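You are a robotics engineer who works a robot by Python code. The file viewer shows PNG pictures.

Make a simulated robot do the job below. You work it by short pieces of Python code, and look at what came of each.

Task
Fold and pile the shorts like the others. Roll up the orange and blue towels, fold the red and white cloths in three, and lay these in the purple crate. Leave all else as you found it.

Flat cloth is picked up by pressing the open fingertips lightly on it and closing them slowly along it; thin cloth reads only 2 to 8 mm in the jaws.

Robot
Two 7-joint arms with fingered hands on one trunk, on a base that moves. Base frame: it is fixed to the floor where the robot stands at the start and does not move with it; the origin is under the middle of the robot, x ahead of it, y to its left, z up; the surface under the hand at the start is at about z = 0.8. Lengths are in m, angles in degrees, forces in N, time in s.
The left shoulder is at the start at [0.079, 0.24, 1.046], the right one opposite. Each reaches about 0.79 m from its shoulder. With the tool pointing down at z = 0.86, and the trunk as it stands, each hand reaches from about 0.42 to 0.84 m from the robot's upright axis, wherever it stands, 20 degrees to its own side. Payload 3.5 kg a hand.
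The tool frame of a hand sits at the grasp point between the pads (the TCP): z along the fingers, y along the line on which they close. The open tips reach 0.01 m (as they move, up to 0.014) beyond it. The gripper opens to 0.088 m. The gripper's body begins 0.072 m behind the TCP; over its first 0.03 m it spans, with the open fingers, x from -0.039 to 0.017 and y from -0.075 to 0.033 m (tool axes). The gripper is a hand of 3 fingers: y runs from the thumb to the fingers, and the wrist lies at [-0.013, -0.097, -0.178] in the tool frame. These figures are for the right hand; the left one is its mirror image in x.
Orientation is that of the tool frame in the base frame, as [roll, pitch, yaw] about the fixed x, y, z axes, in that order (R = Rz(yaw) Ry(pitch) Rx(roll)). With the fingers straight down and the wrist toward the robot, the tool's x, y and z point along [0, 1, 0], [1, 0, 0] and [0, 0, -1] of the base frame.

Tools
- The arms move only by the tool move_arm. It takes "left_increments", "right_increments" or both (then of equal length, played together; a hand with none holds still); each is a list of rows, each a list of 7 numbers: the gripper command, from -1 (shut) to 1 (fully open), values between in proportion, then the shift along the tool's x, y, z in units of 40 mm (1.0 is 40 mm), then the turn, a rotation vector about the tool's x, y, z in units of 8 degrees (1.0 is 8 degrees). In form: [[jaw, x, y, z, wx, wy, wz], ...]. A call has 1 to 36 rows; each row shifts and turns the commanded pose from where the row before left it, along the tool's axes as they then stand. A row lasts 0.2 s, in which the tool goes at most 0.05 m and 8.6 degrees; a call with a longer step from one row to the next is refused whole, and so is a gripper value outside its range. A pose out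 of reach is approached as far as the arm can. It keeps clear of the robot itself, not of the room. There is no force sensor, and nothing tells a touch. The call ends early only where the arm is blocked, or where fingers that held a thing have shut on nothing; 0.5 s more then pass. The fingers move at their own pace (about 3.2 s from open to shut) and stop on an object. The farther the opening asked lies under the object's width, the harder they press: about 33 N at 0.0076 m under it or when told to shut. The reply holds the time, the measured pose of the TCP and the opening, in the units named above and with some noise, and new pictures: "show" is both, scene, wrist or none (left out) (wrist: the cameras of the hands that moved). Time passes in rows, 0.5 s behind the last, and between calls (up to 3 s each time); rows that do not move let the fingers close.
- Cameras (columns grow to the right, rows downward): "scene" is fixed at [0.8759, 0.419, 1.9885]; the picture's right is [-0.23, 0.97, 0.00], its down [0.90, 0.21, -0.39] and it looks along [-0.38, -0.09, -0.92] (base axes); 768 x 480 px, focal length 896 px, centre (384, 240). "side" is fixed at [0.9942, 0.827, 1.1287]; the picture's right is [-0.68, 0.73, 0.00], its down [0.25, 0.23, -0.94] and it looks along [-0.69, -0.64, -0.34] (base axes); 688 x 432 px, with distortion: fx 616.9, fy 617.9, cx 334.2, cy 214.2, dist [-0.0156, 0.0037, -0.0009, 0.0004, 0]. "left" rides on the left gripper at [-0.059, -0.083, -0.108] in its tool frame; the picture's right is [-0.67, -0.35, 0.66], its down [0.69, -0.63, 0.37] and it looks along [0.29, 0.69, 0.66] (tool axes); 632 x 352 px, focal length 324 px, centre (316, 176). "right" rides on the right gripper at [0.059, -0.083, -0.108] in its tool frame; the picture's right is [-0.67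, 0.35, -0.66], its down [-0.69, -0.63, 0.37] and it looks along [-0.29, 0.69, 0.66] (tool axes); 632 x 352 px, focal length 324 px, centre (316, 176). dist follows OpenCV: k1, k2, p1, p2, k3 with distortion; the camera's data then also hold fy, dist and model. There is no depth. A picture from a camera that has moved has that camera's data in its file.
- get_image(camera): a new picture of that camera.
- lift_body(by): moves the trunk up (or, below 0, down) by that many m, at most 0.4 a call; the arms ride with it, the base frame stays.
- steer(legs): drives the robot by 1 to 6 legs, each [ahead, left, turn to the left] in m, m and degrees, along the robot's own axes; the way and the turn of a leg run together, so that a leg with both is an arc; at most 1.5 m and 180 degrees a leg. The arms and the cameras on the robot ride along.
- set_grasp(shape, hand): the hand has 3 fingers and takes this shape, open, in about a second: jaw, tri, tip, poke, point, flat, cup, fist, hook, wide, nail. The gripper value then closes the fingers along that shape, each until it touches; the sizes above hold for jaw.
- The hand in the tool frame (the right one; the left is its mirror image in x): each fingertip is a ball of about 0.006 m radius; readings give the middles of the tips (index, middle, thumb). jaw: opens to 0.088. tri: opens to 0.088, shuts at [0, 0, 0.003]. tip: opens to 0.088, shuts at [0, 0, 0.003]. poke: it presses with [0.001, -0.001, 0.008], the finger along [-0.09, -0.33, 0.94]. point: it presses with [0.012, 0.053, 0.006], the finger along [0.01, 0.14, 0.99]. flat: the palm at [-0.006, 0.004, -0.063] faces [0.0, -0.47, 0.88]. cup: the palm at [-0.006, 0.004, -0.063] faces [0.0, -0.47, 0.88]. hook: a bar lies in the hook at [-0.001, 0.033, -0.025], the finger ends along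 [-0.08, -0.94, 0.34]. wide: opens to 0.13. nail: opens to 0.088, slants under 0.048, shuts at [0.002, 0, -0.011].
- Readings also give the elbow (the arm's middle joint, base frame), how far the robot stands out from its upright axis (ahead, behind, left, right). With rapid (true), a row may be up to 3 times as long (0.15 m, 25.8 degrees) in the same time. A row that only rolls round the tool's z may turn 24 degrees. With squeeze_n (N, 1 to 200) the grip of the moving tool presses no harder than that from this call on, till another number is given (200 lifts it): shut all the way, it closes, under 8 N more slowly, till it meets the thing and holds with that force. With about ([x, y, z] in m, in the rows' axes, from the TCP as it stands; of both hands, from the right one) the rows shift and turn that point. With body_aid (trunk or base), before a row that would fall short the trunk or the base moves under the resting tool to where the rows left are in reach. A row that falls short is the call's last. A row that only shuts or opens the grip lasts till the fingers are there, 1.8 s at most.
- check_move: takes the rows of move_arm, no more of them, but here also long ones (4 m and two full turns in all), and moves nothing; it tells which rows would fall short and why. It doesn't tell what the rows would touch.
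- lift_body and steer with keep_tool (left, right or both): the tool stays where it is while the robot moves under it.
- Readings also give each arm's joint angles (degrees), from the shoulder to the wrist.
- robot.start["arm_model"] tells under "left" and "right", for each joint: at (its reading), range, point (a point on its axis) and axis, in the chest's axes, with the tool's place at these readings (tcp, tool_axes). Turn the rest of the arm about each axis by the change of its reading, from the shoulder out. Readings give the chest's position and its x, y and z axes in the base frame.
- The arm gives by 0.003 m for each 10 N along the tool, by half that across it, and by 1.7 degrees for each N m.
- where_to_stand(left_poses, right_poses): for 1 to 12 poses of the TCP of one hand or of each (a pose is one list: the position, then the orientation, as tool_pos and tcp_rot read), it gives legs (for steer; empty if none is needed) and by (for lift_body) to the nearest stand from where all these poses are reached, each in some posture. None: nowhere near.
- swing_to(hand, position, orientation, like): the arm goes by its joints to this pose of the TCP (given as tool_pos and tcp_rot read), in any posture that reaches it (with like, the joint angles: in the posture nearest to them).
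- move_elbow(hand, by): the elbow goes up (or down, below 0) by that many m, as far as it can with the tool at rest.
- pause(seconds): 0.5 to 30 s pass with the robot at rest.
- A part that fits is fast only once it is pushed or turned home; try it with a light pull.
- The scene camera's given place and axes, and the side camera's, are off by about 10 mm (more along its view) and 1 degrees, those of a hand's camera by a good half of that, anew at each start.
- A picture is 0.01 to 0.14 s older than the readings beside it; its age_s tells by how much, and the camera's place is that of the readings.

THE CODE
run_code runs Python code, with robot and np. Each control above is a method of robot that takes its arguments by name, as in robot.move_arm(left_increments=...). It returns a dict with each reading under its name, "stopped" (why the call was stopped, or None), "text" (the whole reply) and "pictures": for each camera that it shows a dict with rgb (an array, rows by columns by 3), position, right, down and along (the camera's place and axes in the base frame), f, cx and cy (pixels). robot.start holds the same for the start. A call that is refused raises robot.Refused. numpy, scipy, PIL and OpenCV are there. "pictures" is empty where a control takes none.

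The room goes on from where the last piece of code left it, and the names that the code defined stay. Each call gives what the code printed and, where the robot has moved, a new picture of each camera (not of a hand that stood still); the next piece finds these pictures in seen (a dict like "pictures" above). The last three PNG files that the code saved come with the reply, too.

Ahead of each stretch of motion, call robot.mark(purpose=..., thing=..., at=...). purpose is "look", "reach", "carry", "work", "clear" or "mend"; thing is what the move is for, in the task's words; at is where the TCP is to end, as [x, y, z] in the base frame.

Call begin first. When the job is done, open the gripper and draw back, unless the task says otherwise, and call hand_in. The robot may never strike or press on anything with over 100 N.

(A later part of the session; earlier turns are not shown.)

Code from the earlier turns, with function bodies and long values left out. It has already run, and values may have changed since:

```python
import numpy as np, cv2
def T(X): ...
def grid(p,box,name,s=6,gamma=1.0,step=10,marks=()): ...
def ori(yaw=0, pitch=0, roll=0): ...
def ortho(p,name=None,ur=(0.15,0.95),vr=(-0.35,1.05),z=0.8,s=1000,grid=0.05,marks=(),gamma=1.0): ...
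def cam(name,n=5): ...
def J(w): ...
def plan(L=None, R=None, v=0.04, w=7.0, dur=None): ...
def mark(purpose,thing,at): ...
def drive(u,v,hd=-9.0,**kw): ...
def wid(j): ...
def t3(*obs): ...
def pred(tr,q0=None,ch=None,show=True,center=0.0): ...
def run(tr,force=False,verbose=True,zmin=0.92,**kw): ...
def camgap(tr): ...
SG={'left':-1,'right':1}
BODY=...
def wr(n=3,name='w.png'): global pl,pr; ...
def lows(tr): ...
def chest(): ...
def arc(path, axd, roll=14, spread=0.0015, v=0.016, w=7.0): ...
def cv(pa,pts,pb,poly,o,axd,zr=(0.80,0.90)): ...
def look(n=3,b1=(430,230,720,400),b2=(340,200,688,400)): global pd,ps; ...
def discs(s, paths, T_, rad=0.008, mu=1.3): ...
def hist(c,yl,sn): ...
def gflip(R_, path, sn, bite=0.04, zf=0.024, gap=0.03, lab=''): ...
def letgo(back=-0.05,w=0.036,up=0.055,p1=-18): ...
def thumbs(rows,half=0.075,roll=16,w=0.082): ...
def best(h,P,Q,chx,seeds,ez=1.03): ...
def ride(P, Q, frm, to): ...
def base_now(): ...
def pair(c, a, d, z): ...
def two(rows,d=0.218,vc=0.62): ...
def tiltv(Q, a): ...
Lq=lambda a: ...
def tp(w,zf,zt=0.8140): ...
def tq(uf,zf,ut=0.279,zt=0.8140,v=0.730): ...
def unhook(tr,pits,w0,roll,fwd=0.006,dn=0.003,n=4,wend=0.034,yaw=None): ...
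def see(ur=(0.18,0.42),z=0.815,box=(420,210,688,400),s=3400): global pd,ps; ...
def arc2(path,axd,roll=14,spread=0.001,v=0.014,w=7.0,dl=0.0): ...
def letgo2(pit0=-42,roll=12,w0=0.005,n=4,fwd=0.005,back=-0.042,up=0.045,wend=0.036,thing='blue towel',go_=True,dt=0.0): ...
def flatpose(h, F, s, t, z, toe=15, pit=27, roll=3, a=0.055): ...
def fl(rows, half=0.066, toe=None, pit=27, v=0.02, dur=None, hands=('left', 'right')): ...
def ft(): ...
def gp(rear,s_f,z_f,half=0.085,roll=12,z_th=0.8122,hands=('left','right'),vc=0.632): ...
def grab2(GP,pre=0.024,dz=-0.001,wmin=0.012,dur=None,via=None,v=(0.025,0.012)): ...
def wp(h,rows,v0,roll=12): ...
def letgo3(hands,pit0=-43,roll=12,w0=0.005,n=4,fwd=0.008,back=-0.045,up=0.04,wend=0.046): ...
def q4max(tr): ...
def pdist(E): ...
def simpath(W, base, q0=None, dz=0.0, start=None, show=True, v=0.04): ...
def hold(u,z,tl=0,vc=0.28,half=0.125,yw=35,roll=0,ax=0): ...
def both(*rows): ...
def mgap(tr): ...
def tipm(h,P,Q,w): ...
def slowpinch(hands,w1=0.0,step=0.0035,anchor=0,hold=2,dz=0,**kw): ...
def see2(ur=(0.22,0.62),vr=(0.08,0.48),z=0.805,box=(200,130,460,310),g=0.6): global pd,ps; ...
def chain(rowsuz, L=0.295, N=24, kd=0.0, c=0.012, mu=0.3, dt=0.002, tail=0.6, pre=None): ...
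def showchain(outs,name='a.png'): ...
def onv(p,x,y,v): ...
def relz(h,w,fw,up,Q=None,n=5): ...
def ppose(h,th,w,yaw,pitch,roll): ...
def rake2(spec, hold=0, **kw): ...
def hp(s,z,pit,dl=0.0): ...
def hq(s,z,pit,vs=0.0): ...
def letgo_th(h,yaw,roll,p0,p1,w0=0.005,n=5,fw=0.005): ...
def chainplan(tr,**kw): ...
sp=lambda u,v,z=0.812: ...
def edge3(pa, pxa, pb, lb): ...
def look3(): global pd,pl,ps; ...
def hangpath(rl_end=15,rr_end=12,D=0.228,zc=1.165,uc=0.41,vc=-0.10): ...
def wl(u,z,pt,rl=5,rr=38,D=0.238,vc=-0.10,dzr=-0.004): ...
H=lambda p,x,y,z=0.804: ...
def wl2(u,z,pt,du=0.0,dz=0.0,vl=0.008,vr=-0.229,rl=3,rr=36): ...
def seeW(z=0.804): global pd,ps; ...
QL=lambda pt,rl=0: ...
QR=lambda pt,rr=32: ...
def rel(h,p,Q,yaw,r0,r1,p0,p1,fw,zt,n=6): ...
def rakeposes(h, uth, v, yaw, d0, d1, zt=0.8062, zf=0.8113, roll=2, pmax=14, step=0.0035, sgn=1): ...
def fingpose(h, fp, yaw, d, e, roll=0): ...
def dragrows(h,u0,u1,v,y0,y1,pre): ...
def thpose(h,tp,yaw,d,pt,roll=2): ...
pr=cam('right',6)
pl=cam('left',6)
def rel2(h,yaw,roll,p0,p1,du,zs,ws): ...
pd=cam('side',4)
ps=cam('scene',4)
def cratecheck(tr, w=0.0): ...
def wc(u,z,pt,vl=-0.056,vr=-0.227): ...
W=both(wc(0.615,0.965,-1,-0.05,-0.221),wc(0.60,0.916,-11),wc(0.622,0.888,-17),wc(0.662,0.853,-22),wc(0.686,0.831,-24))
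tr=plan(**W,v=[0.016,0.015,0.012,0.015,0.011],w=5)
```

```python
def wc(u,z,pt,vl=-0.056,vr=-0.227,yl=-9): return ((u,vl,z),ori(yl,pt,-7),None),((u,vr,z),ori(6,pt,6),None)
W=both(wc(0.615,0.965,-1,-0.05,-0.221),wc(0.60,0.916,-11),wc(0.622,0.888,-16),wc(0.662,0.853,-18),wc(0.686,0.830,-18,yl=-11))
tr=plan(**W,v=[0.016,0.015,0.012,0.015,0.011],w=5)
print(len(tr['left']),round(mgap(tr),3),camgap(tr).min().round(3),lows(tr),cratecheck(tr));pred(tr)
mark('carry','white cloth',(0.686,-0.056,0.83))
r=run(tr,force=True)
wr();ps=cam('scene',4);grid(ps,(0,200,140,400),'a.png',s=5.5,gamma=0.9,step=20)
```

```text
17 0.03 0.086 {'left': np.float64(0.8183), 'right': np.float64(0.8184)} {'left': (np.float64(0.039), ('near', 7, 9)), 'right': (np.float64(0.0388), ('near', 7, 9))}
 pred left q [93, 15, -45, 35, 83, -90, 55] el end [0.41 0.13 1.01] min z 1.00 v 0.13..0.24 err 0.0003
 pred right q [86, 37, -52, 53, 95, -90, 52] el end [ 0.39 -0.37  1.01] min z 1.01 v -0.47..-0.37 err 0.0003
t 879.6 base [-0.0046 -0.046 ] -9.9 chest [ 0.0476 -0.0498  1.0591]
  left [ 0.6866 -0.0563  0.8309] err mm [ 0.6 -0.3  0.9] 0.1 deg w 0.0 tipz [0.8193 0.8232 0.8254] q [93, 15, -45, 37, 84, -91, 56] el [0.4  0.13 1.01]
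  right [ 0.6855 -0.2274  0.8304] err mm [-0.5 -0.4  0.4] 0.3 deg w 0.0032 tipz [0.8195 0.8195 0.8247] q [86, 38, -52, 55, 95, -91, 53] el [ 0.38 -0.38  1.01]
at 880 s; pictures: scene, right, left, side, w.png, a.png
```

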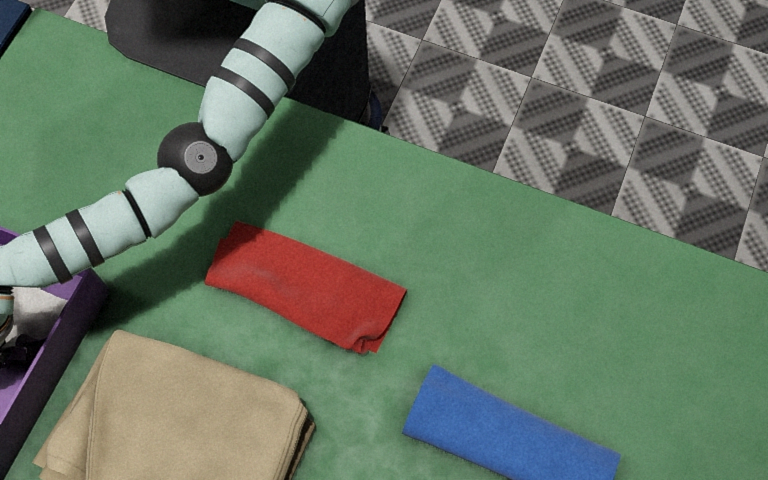

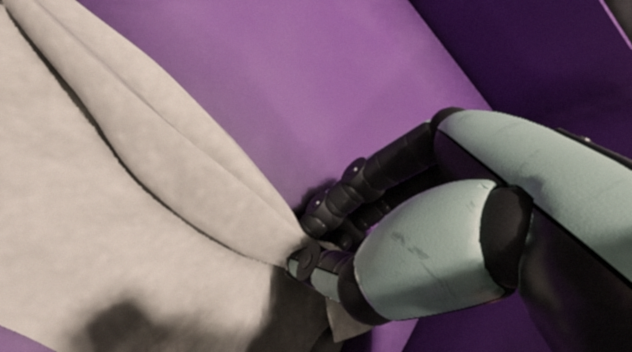

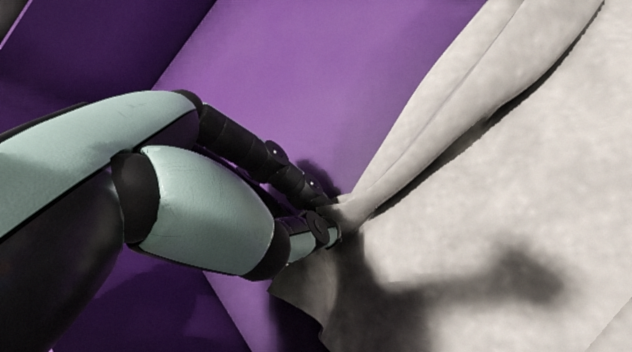

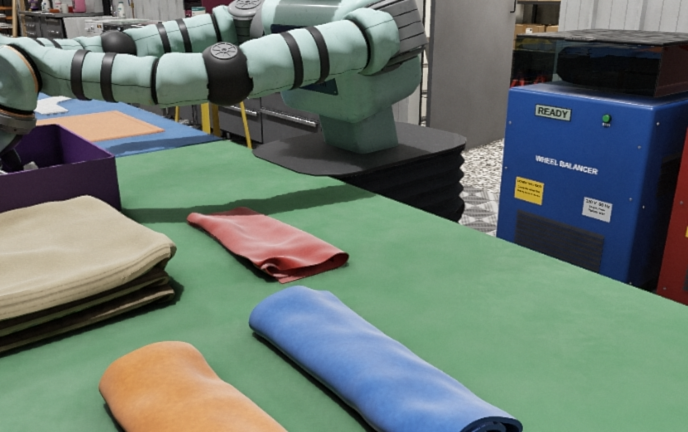

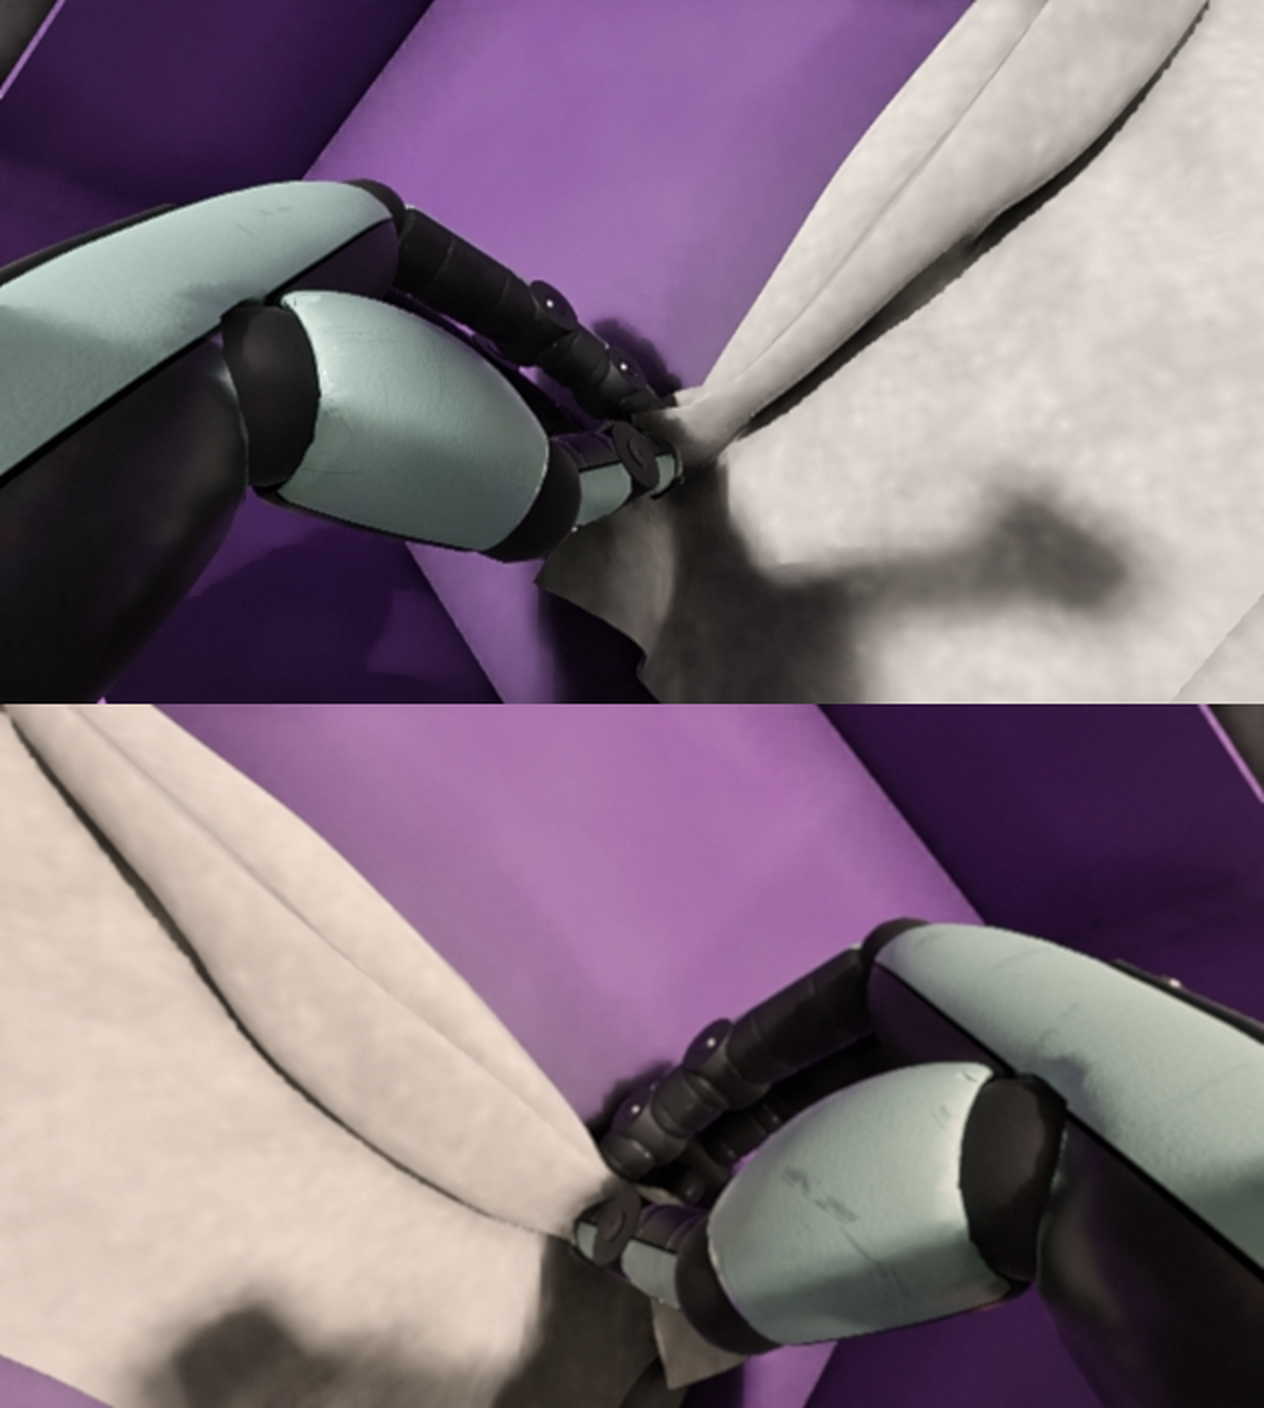

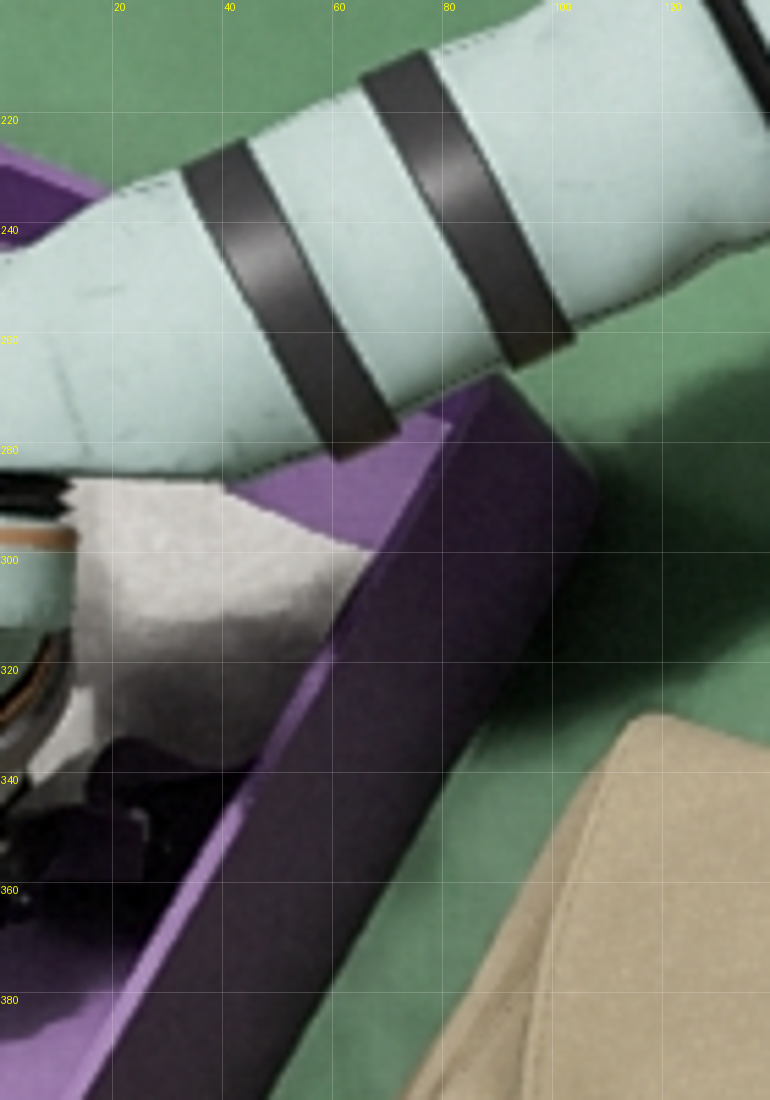

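```python
ws=[0.004,0.009,0.014,0.019,0.024,0.029,0.034,0.04]
du=[0,0,0.001,0.004,0.009,0.015,0.021,0.025];zs=[0.830,0.828,0.827,0.8255,0.825,0.825,0.826,0.829]
tr={'left':rel2('left',-10,-7,-18,12,du,zs,ws),'right':rel2('right',6,6,-18,12,du,zs,ws)}
pL,pR=T(tr['left'][-1][0]),T(tr['right'][-1][0]);print(pL,pR)
tr=chainplan(tr,L=[((pL[0]-0.004,-0.056,0.875),ori(-10,8,-7),J(0.046)),((0.655,-0.03,0.95),ori(-8,-12,-8),J(0.046))],R=[((pR[0]-0.004,-0.228,0.875),ori(6,8,6),J(0.046)),((0.655,-0.245,0.95),ori(6,-12,8),J(0.046))],v=0.025)
print(len(tr['left']),round(mgap(tr),3),lows(tr),cratecheck(tr));pred(tr)
mark('clear','white cloth',(0.655,-0.03,0.95))
r=run(tr,force=True)
wr()
ortho(pl,'a.png',(0.54,0.78),(-0.32,0.03),0.815,3300,gamma=1.2,grid=0.02);ortho(pr,'b.png',(0.54,0.78),(-0.32,0.03),0.815,3300,gamma=1.2,grid=0.02)
```

```text
[ 0.7294 -0.0591  0.8363] [ 0.7296 -0.225   0.8364]
16 0.034 {'left': np.float64(0.8171), 'right': np.float64(0.8172)} {'left': (np.float64(0.0173), ('left', 6, 12)), 'right': (np.float64(0.0278), ('right', 6, 12))}
 pred left q [94, 31, -44, 67, 94, -108, 79] el end [0.41 0.21 1.04] min z 0.96 v 0.15..0.21 err 0.0002
 pred right q [91, 52, -50, 74, 105, -99, 65] el end [ 0.37 -0.43  1.06] min z 0.97 v -0.43..-0.39 err 0.0002
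t 883.9 base [-0.0046 -0.046 ] -9.9 chest [ 0.0474 -0.0498  1.0591]
  left [ 0.6535 -0.0302  0.9515] err mm [-1.5 -0.2  1.5] 0.4 deg w 0.0464 tipz [0.9357 0.9355 0.9485] q [94, 30, -42, 68, 94, -110, 81] el [0.41 0.21 1.04]
  right [ 0.6547 -0.2451  0.9505] err mm [-0.3 -0.1  0.5] 0.2 deg w 0.0458 tipz [0.936  0.9351 0.9482] q [90, 52, -48, 75, 105, -100, 66] el [ 0.36 -0.43  1.06]
at 884 s; pictures: scene, right, left, side, w.png, a.png, b.png
```

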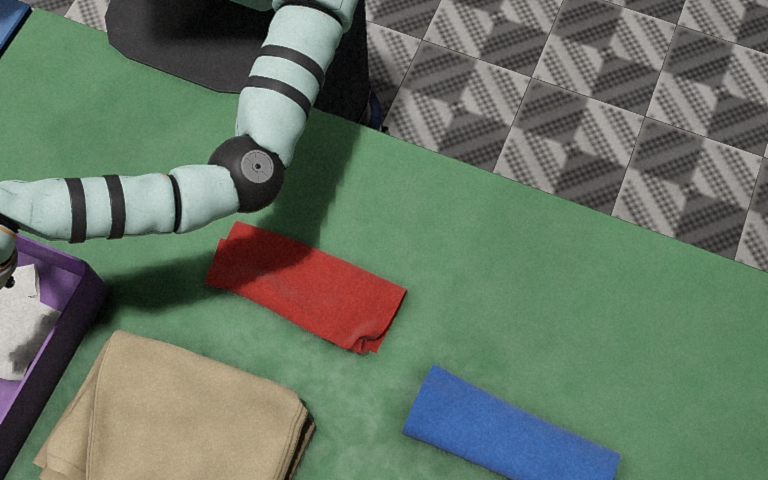

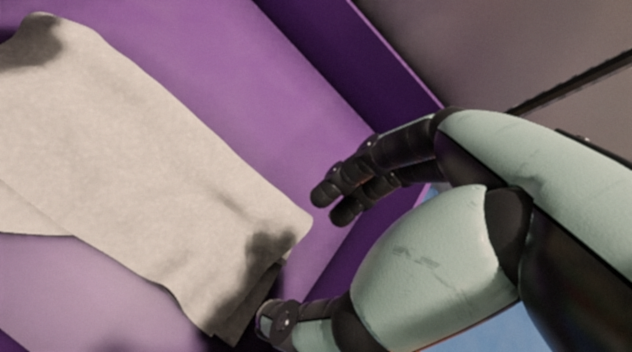

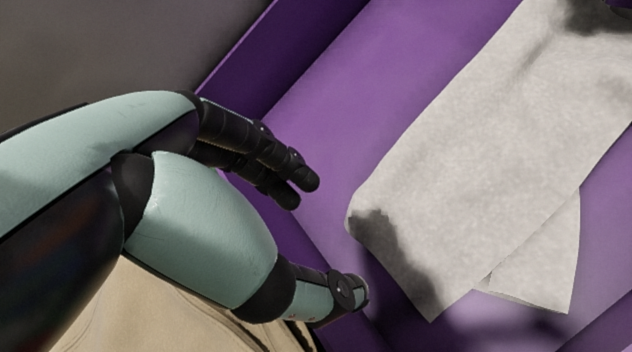

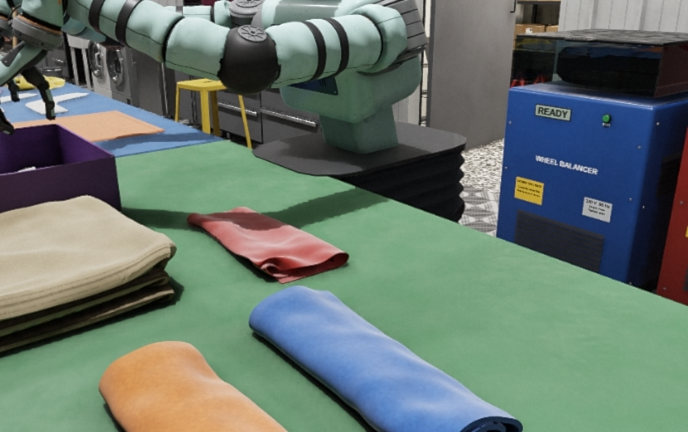

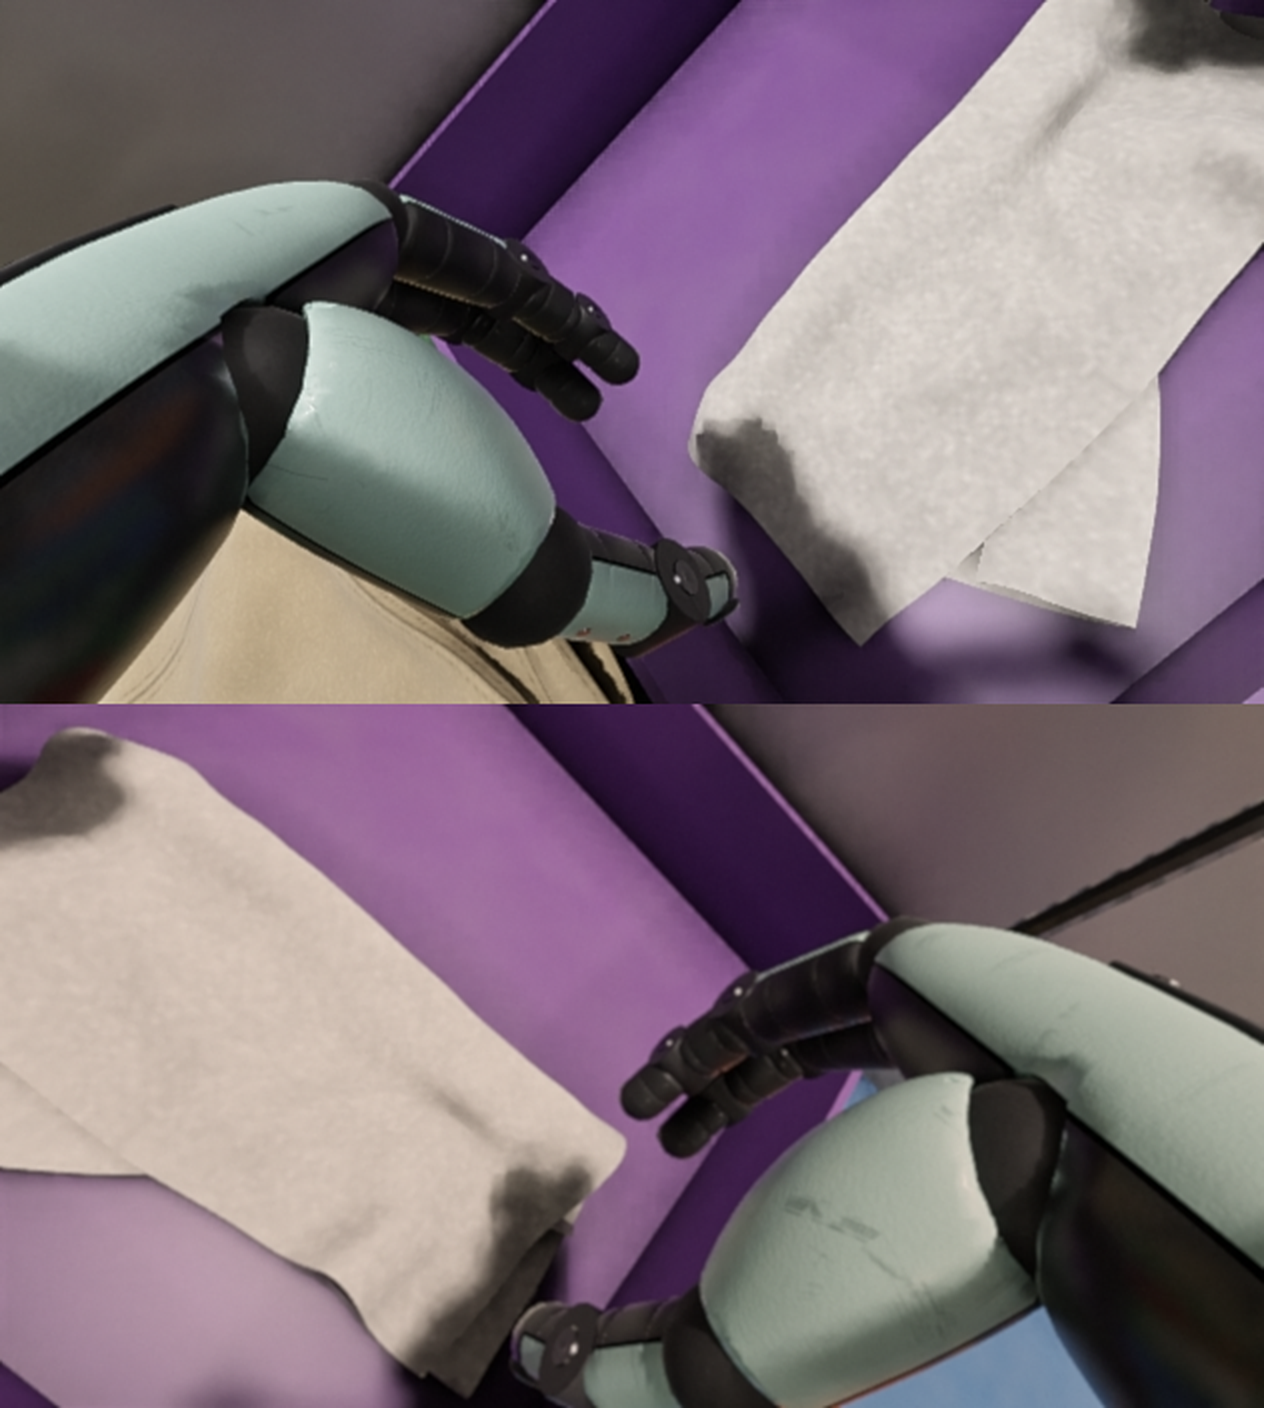

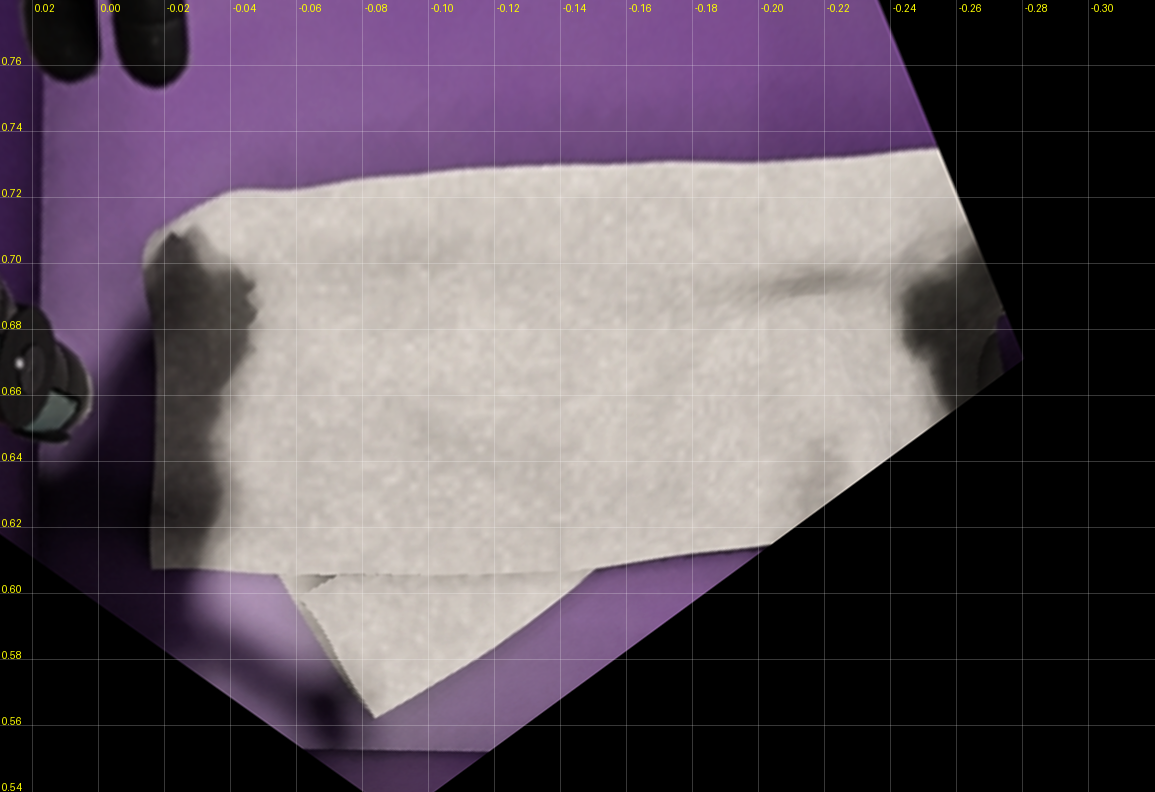

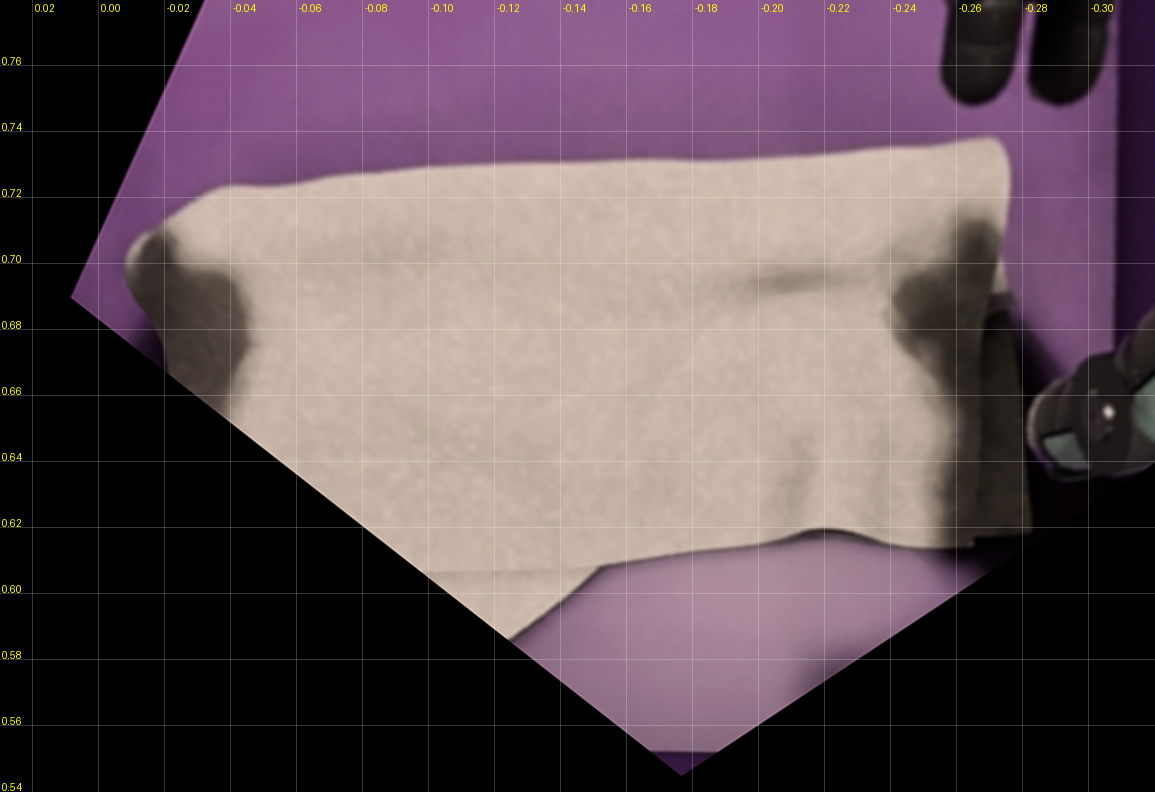

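```python
pl=cam('left',8);grid(pl,(410,170,610,340),'a.png',s=6,gamma=1.5,step=20)
pr=cam('right',8);grid(pr,(120,170,330,352),'b.png',s=6,gamma=0.9,step=20)
ps=cam('scene',8);grid(ps,(0,245,90,400),'w.png',s=7,gamma=1.0,step=20)
```

```text
at 884 s; pictures: a.png, b.png, w.png
```

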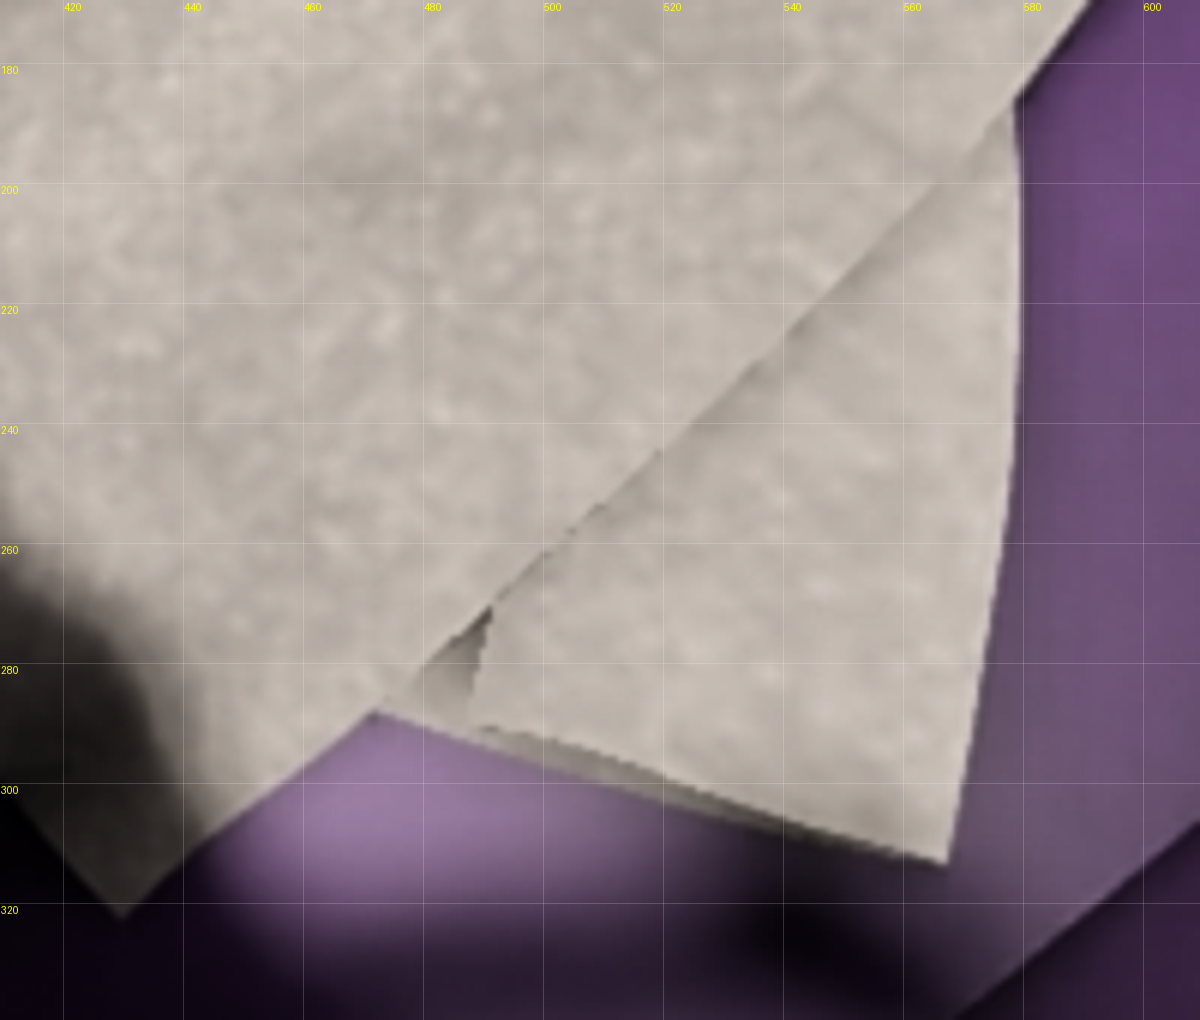

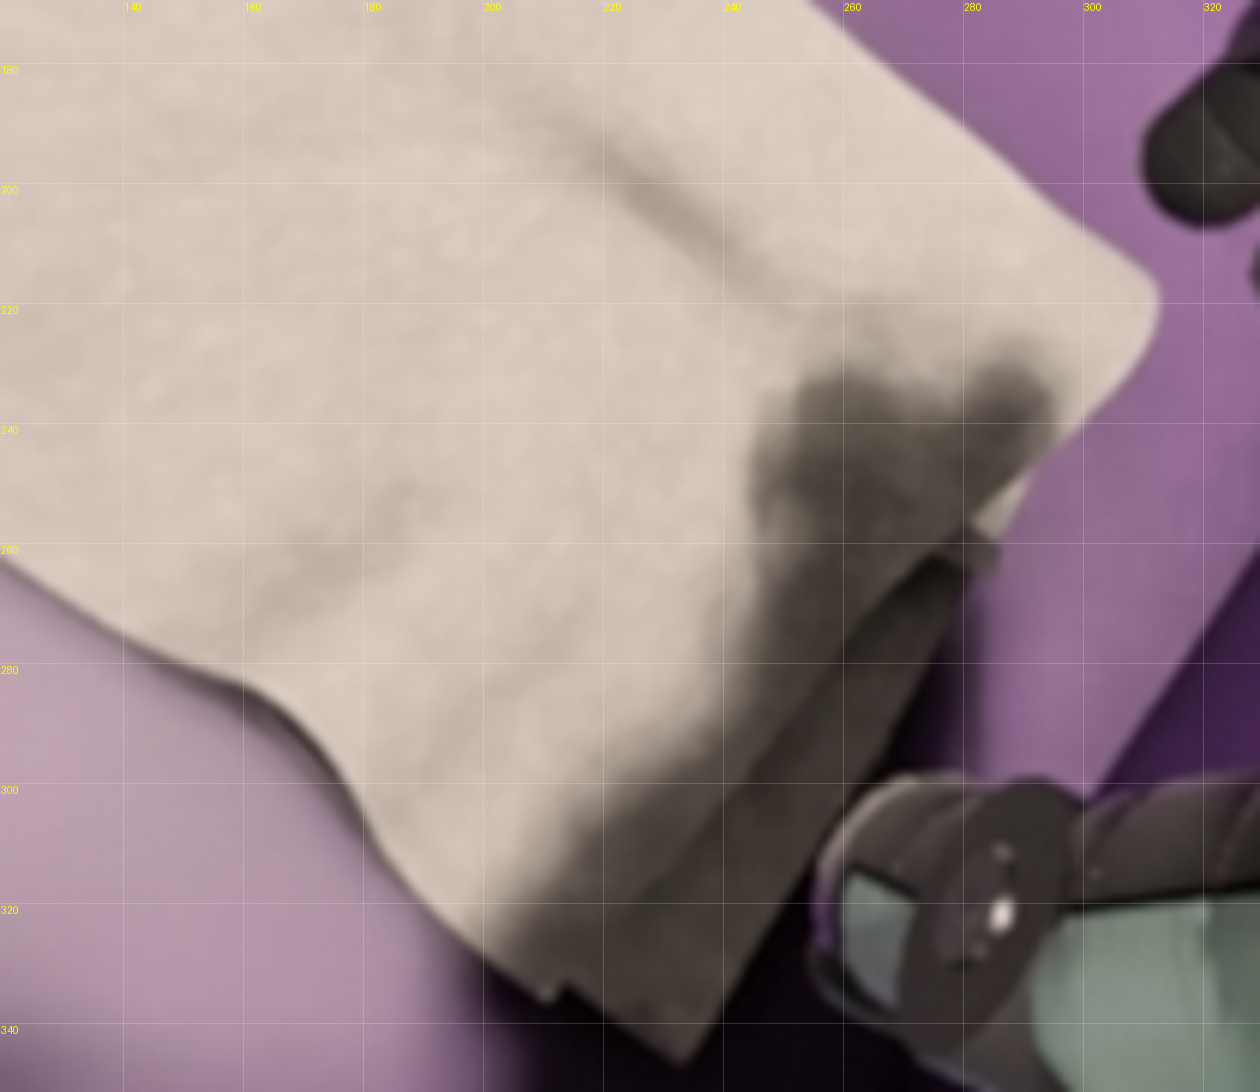

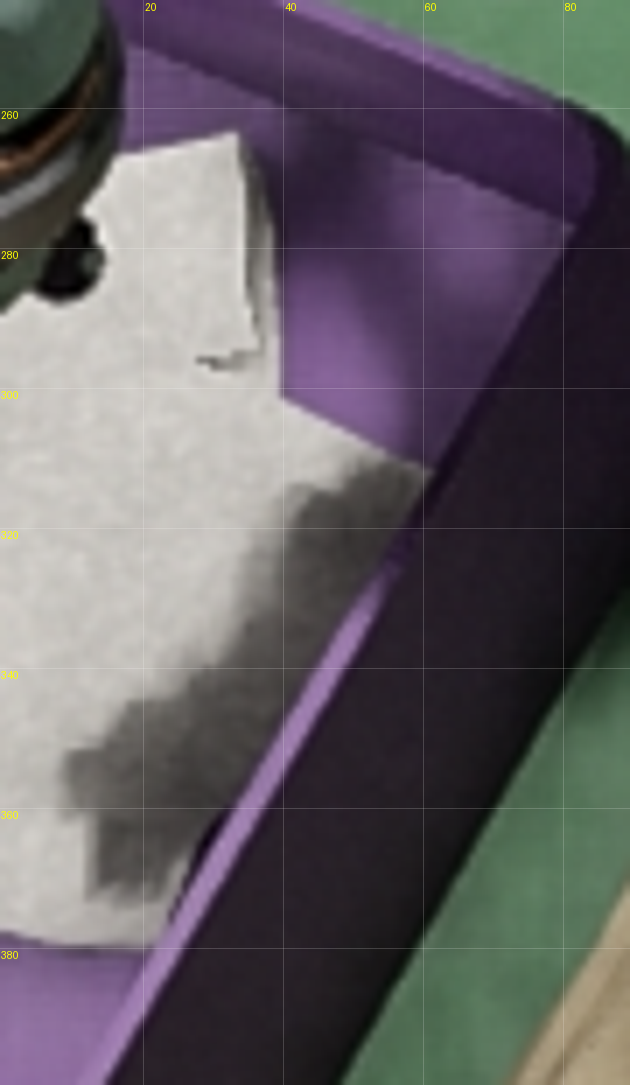

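```python
def midpose(h,c,yaw,d,e,roll):
    # c = midpoint between thumb centre and mean finger centre
    f=np.array(c)+np.array([np.cos(np.radians(e))*np.cos(np.radians(yaw)),np.cos(np.radians(e))*np.sin(np.radians(yaw)),-np.sin(np.radians(e))])*d/2
    return fingpose(h,tuple(f),yaw,d,e,roll)
G={'left':(0.7135,-0.058,-8),'right':(0.7225,-0.234,5)}
st={h:midpose(h,(u,v,0.8135),yw,0.040,9,4) for h,(u,v,yw) in G.items()}
a,b=T(st['left'][0]),T(st['right'][0])
tr=plan(L=[(a+np.array([-0.004,0,0.035]),st['left'][1],st['left'][2]),(a,st['left'][1],st['left'][2])],R=[(b+np.array([-0.004,0,0.035]),st['right'][1],st['right'][2]),(b,st['right'][1],st['right'][2])],v=[0.025,0.011])
print(len(tr['left']),round(mgap(tr),3),camgap(tr).min().round(3),lows(tr),cratecheck(tr));pred(tr)
mark('mend','white cloth',tuple(a))
r=run(tr,force=True,squeeze_n=25);wr()
```

```text
10 0.026 0.082 {'left': np.float64(0.8054), 'right': np.float64(0.8054)} {'left': (np.float64(0.0335), ('left', 9, 12)), 'right': (np.float64(0.0345), ('right', 9, 12))}
 pred left q [91, 15, -48, 38, 71, -78, 56] el end [0.4  0.13 1.  ] min z 1.00 v 0.13..0.20 err 0.0002
 pred right q [84, 36, -52, 51, 83, -76, 47] el end [ 0.39 -0.37  1.  ] min z 1.00 v -0.43..-0.37 err 0.0002
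t 887.0 base [-0.0046 -0.046 ] -9.9 chest [ 0.0475 -0.0499  1.0591]
  left [ 0.713  -0.0603  0.8174] err mm [-0.8 -0.4  1.6] 0.3 deg w 0.0275 tipz [0.8052 0.8046 0.8128] q [91, 15, -48, 40, 70, -80, 58] el [0.4  0.14 1.  ]
  right [ 0.7228 -0.2325  0.8166] err mm [-0.1 -0.3  0.8] 0.2 deg w 0.0298 tipz [0.8045 0.8051 0.8116] q [84, 37, -51, 53, 82, -77, 48] el [ 0.38 -0.37  1.  ]
at 887 s; pictures: scene, right, left, side, w.png
```

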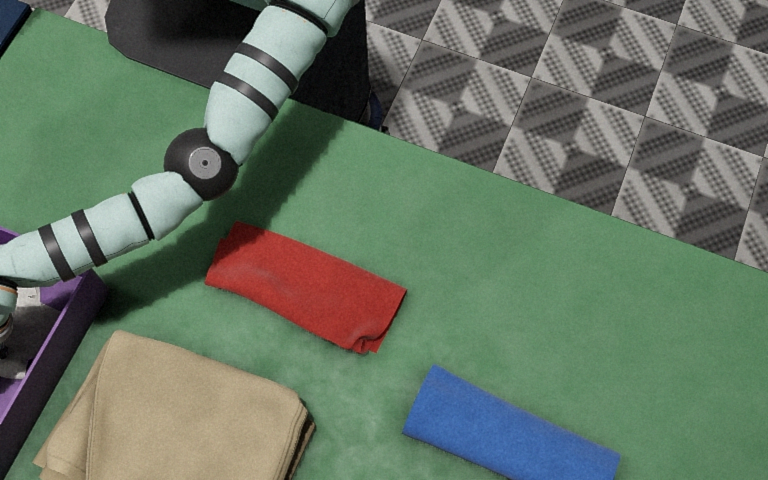

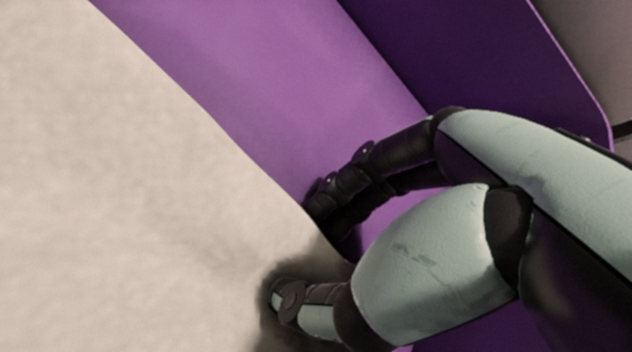

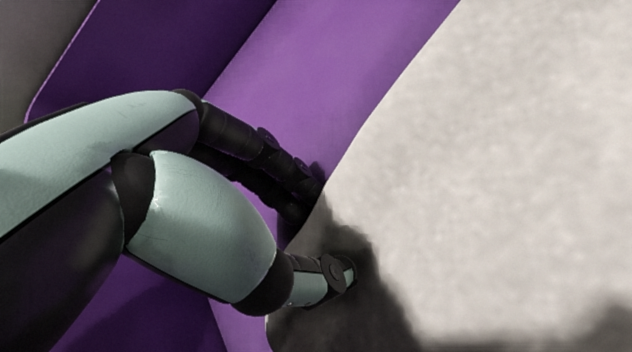

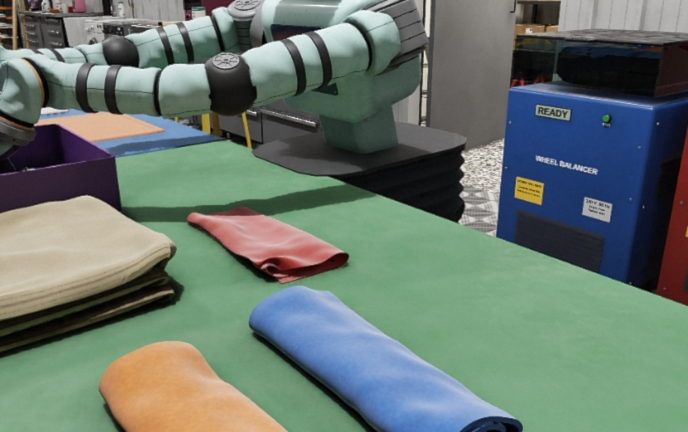

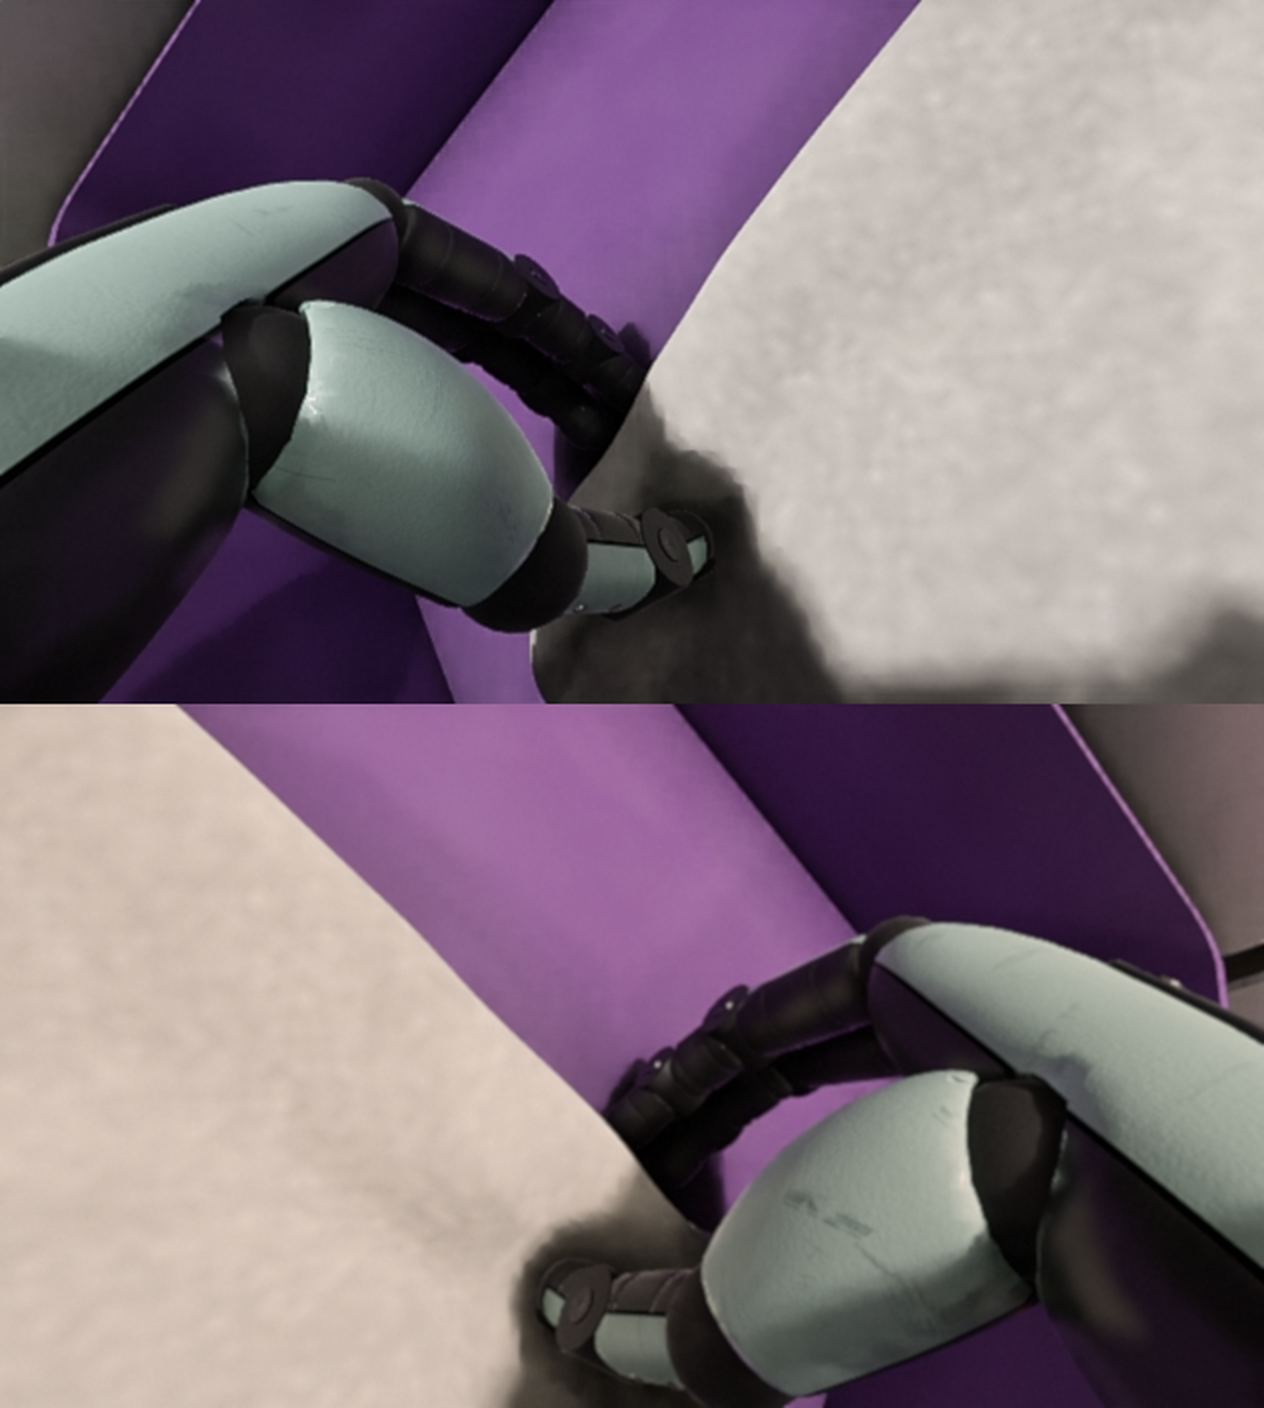

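```python
tr={}
for h,(u,v,yw) in G.items():
    x=[]
    for d,e in ((0.036,9),(0.032,9),(0.028,9),(0.024,8),(0.020,7),(0.0165,5)):
        x.append(fingpose(h,(u+0.02-0.35*(0.040-d),v+0.02*np.sin(np.radians(yw)),0.8108),yw,d,e,4))
    p,Q,j=x[-1];x+=[(p,Q,-1)]*3;tr[h]=x
mark('mend','white cloth',tuple(T(tr['left'][-1][0])))
r=run(tr,force=True,squeeze_n=25);wr()
```

```text
t 889.3 base [-0.0046 -0.046 ] -9.9 chest [ 0.0472 -0.0498  1.0592]
  left [ 0.7157 -0.0614  0.8154] err mm [-1.4  0.1  1.5] 0.1 deg w 0.0045 tipz [0.8066 0.8055 0.8086] q [88, 19, -52, 50, 66, -76, 64] el [0.4  0.16 0.99]
  right [ 0.7257 -0.2314  0.8148] err mm [-0.5 -0.2  0.9] 0.3 deg w 0.0045 tipz [0.8055 0.8053 0.8087] q [81, 39, -51, 60, 76, -71, 50] el [ 0.37 -0.39  0.99]
at 889 s; pictures: scene, right, left, side, w.png
```

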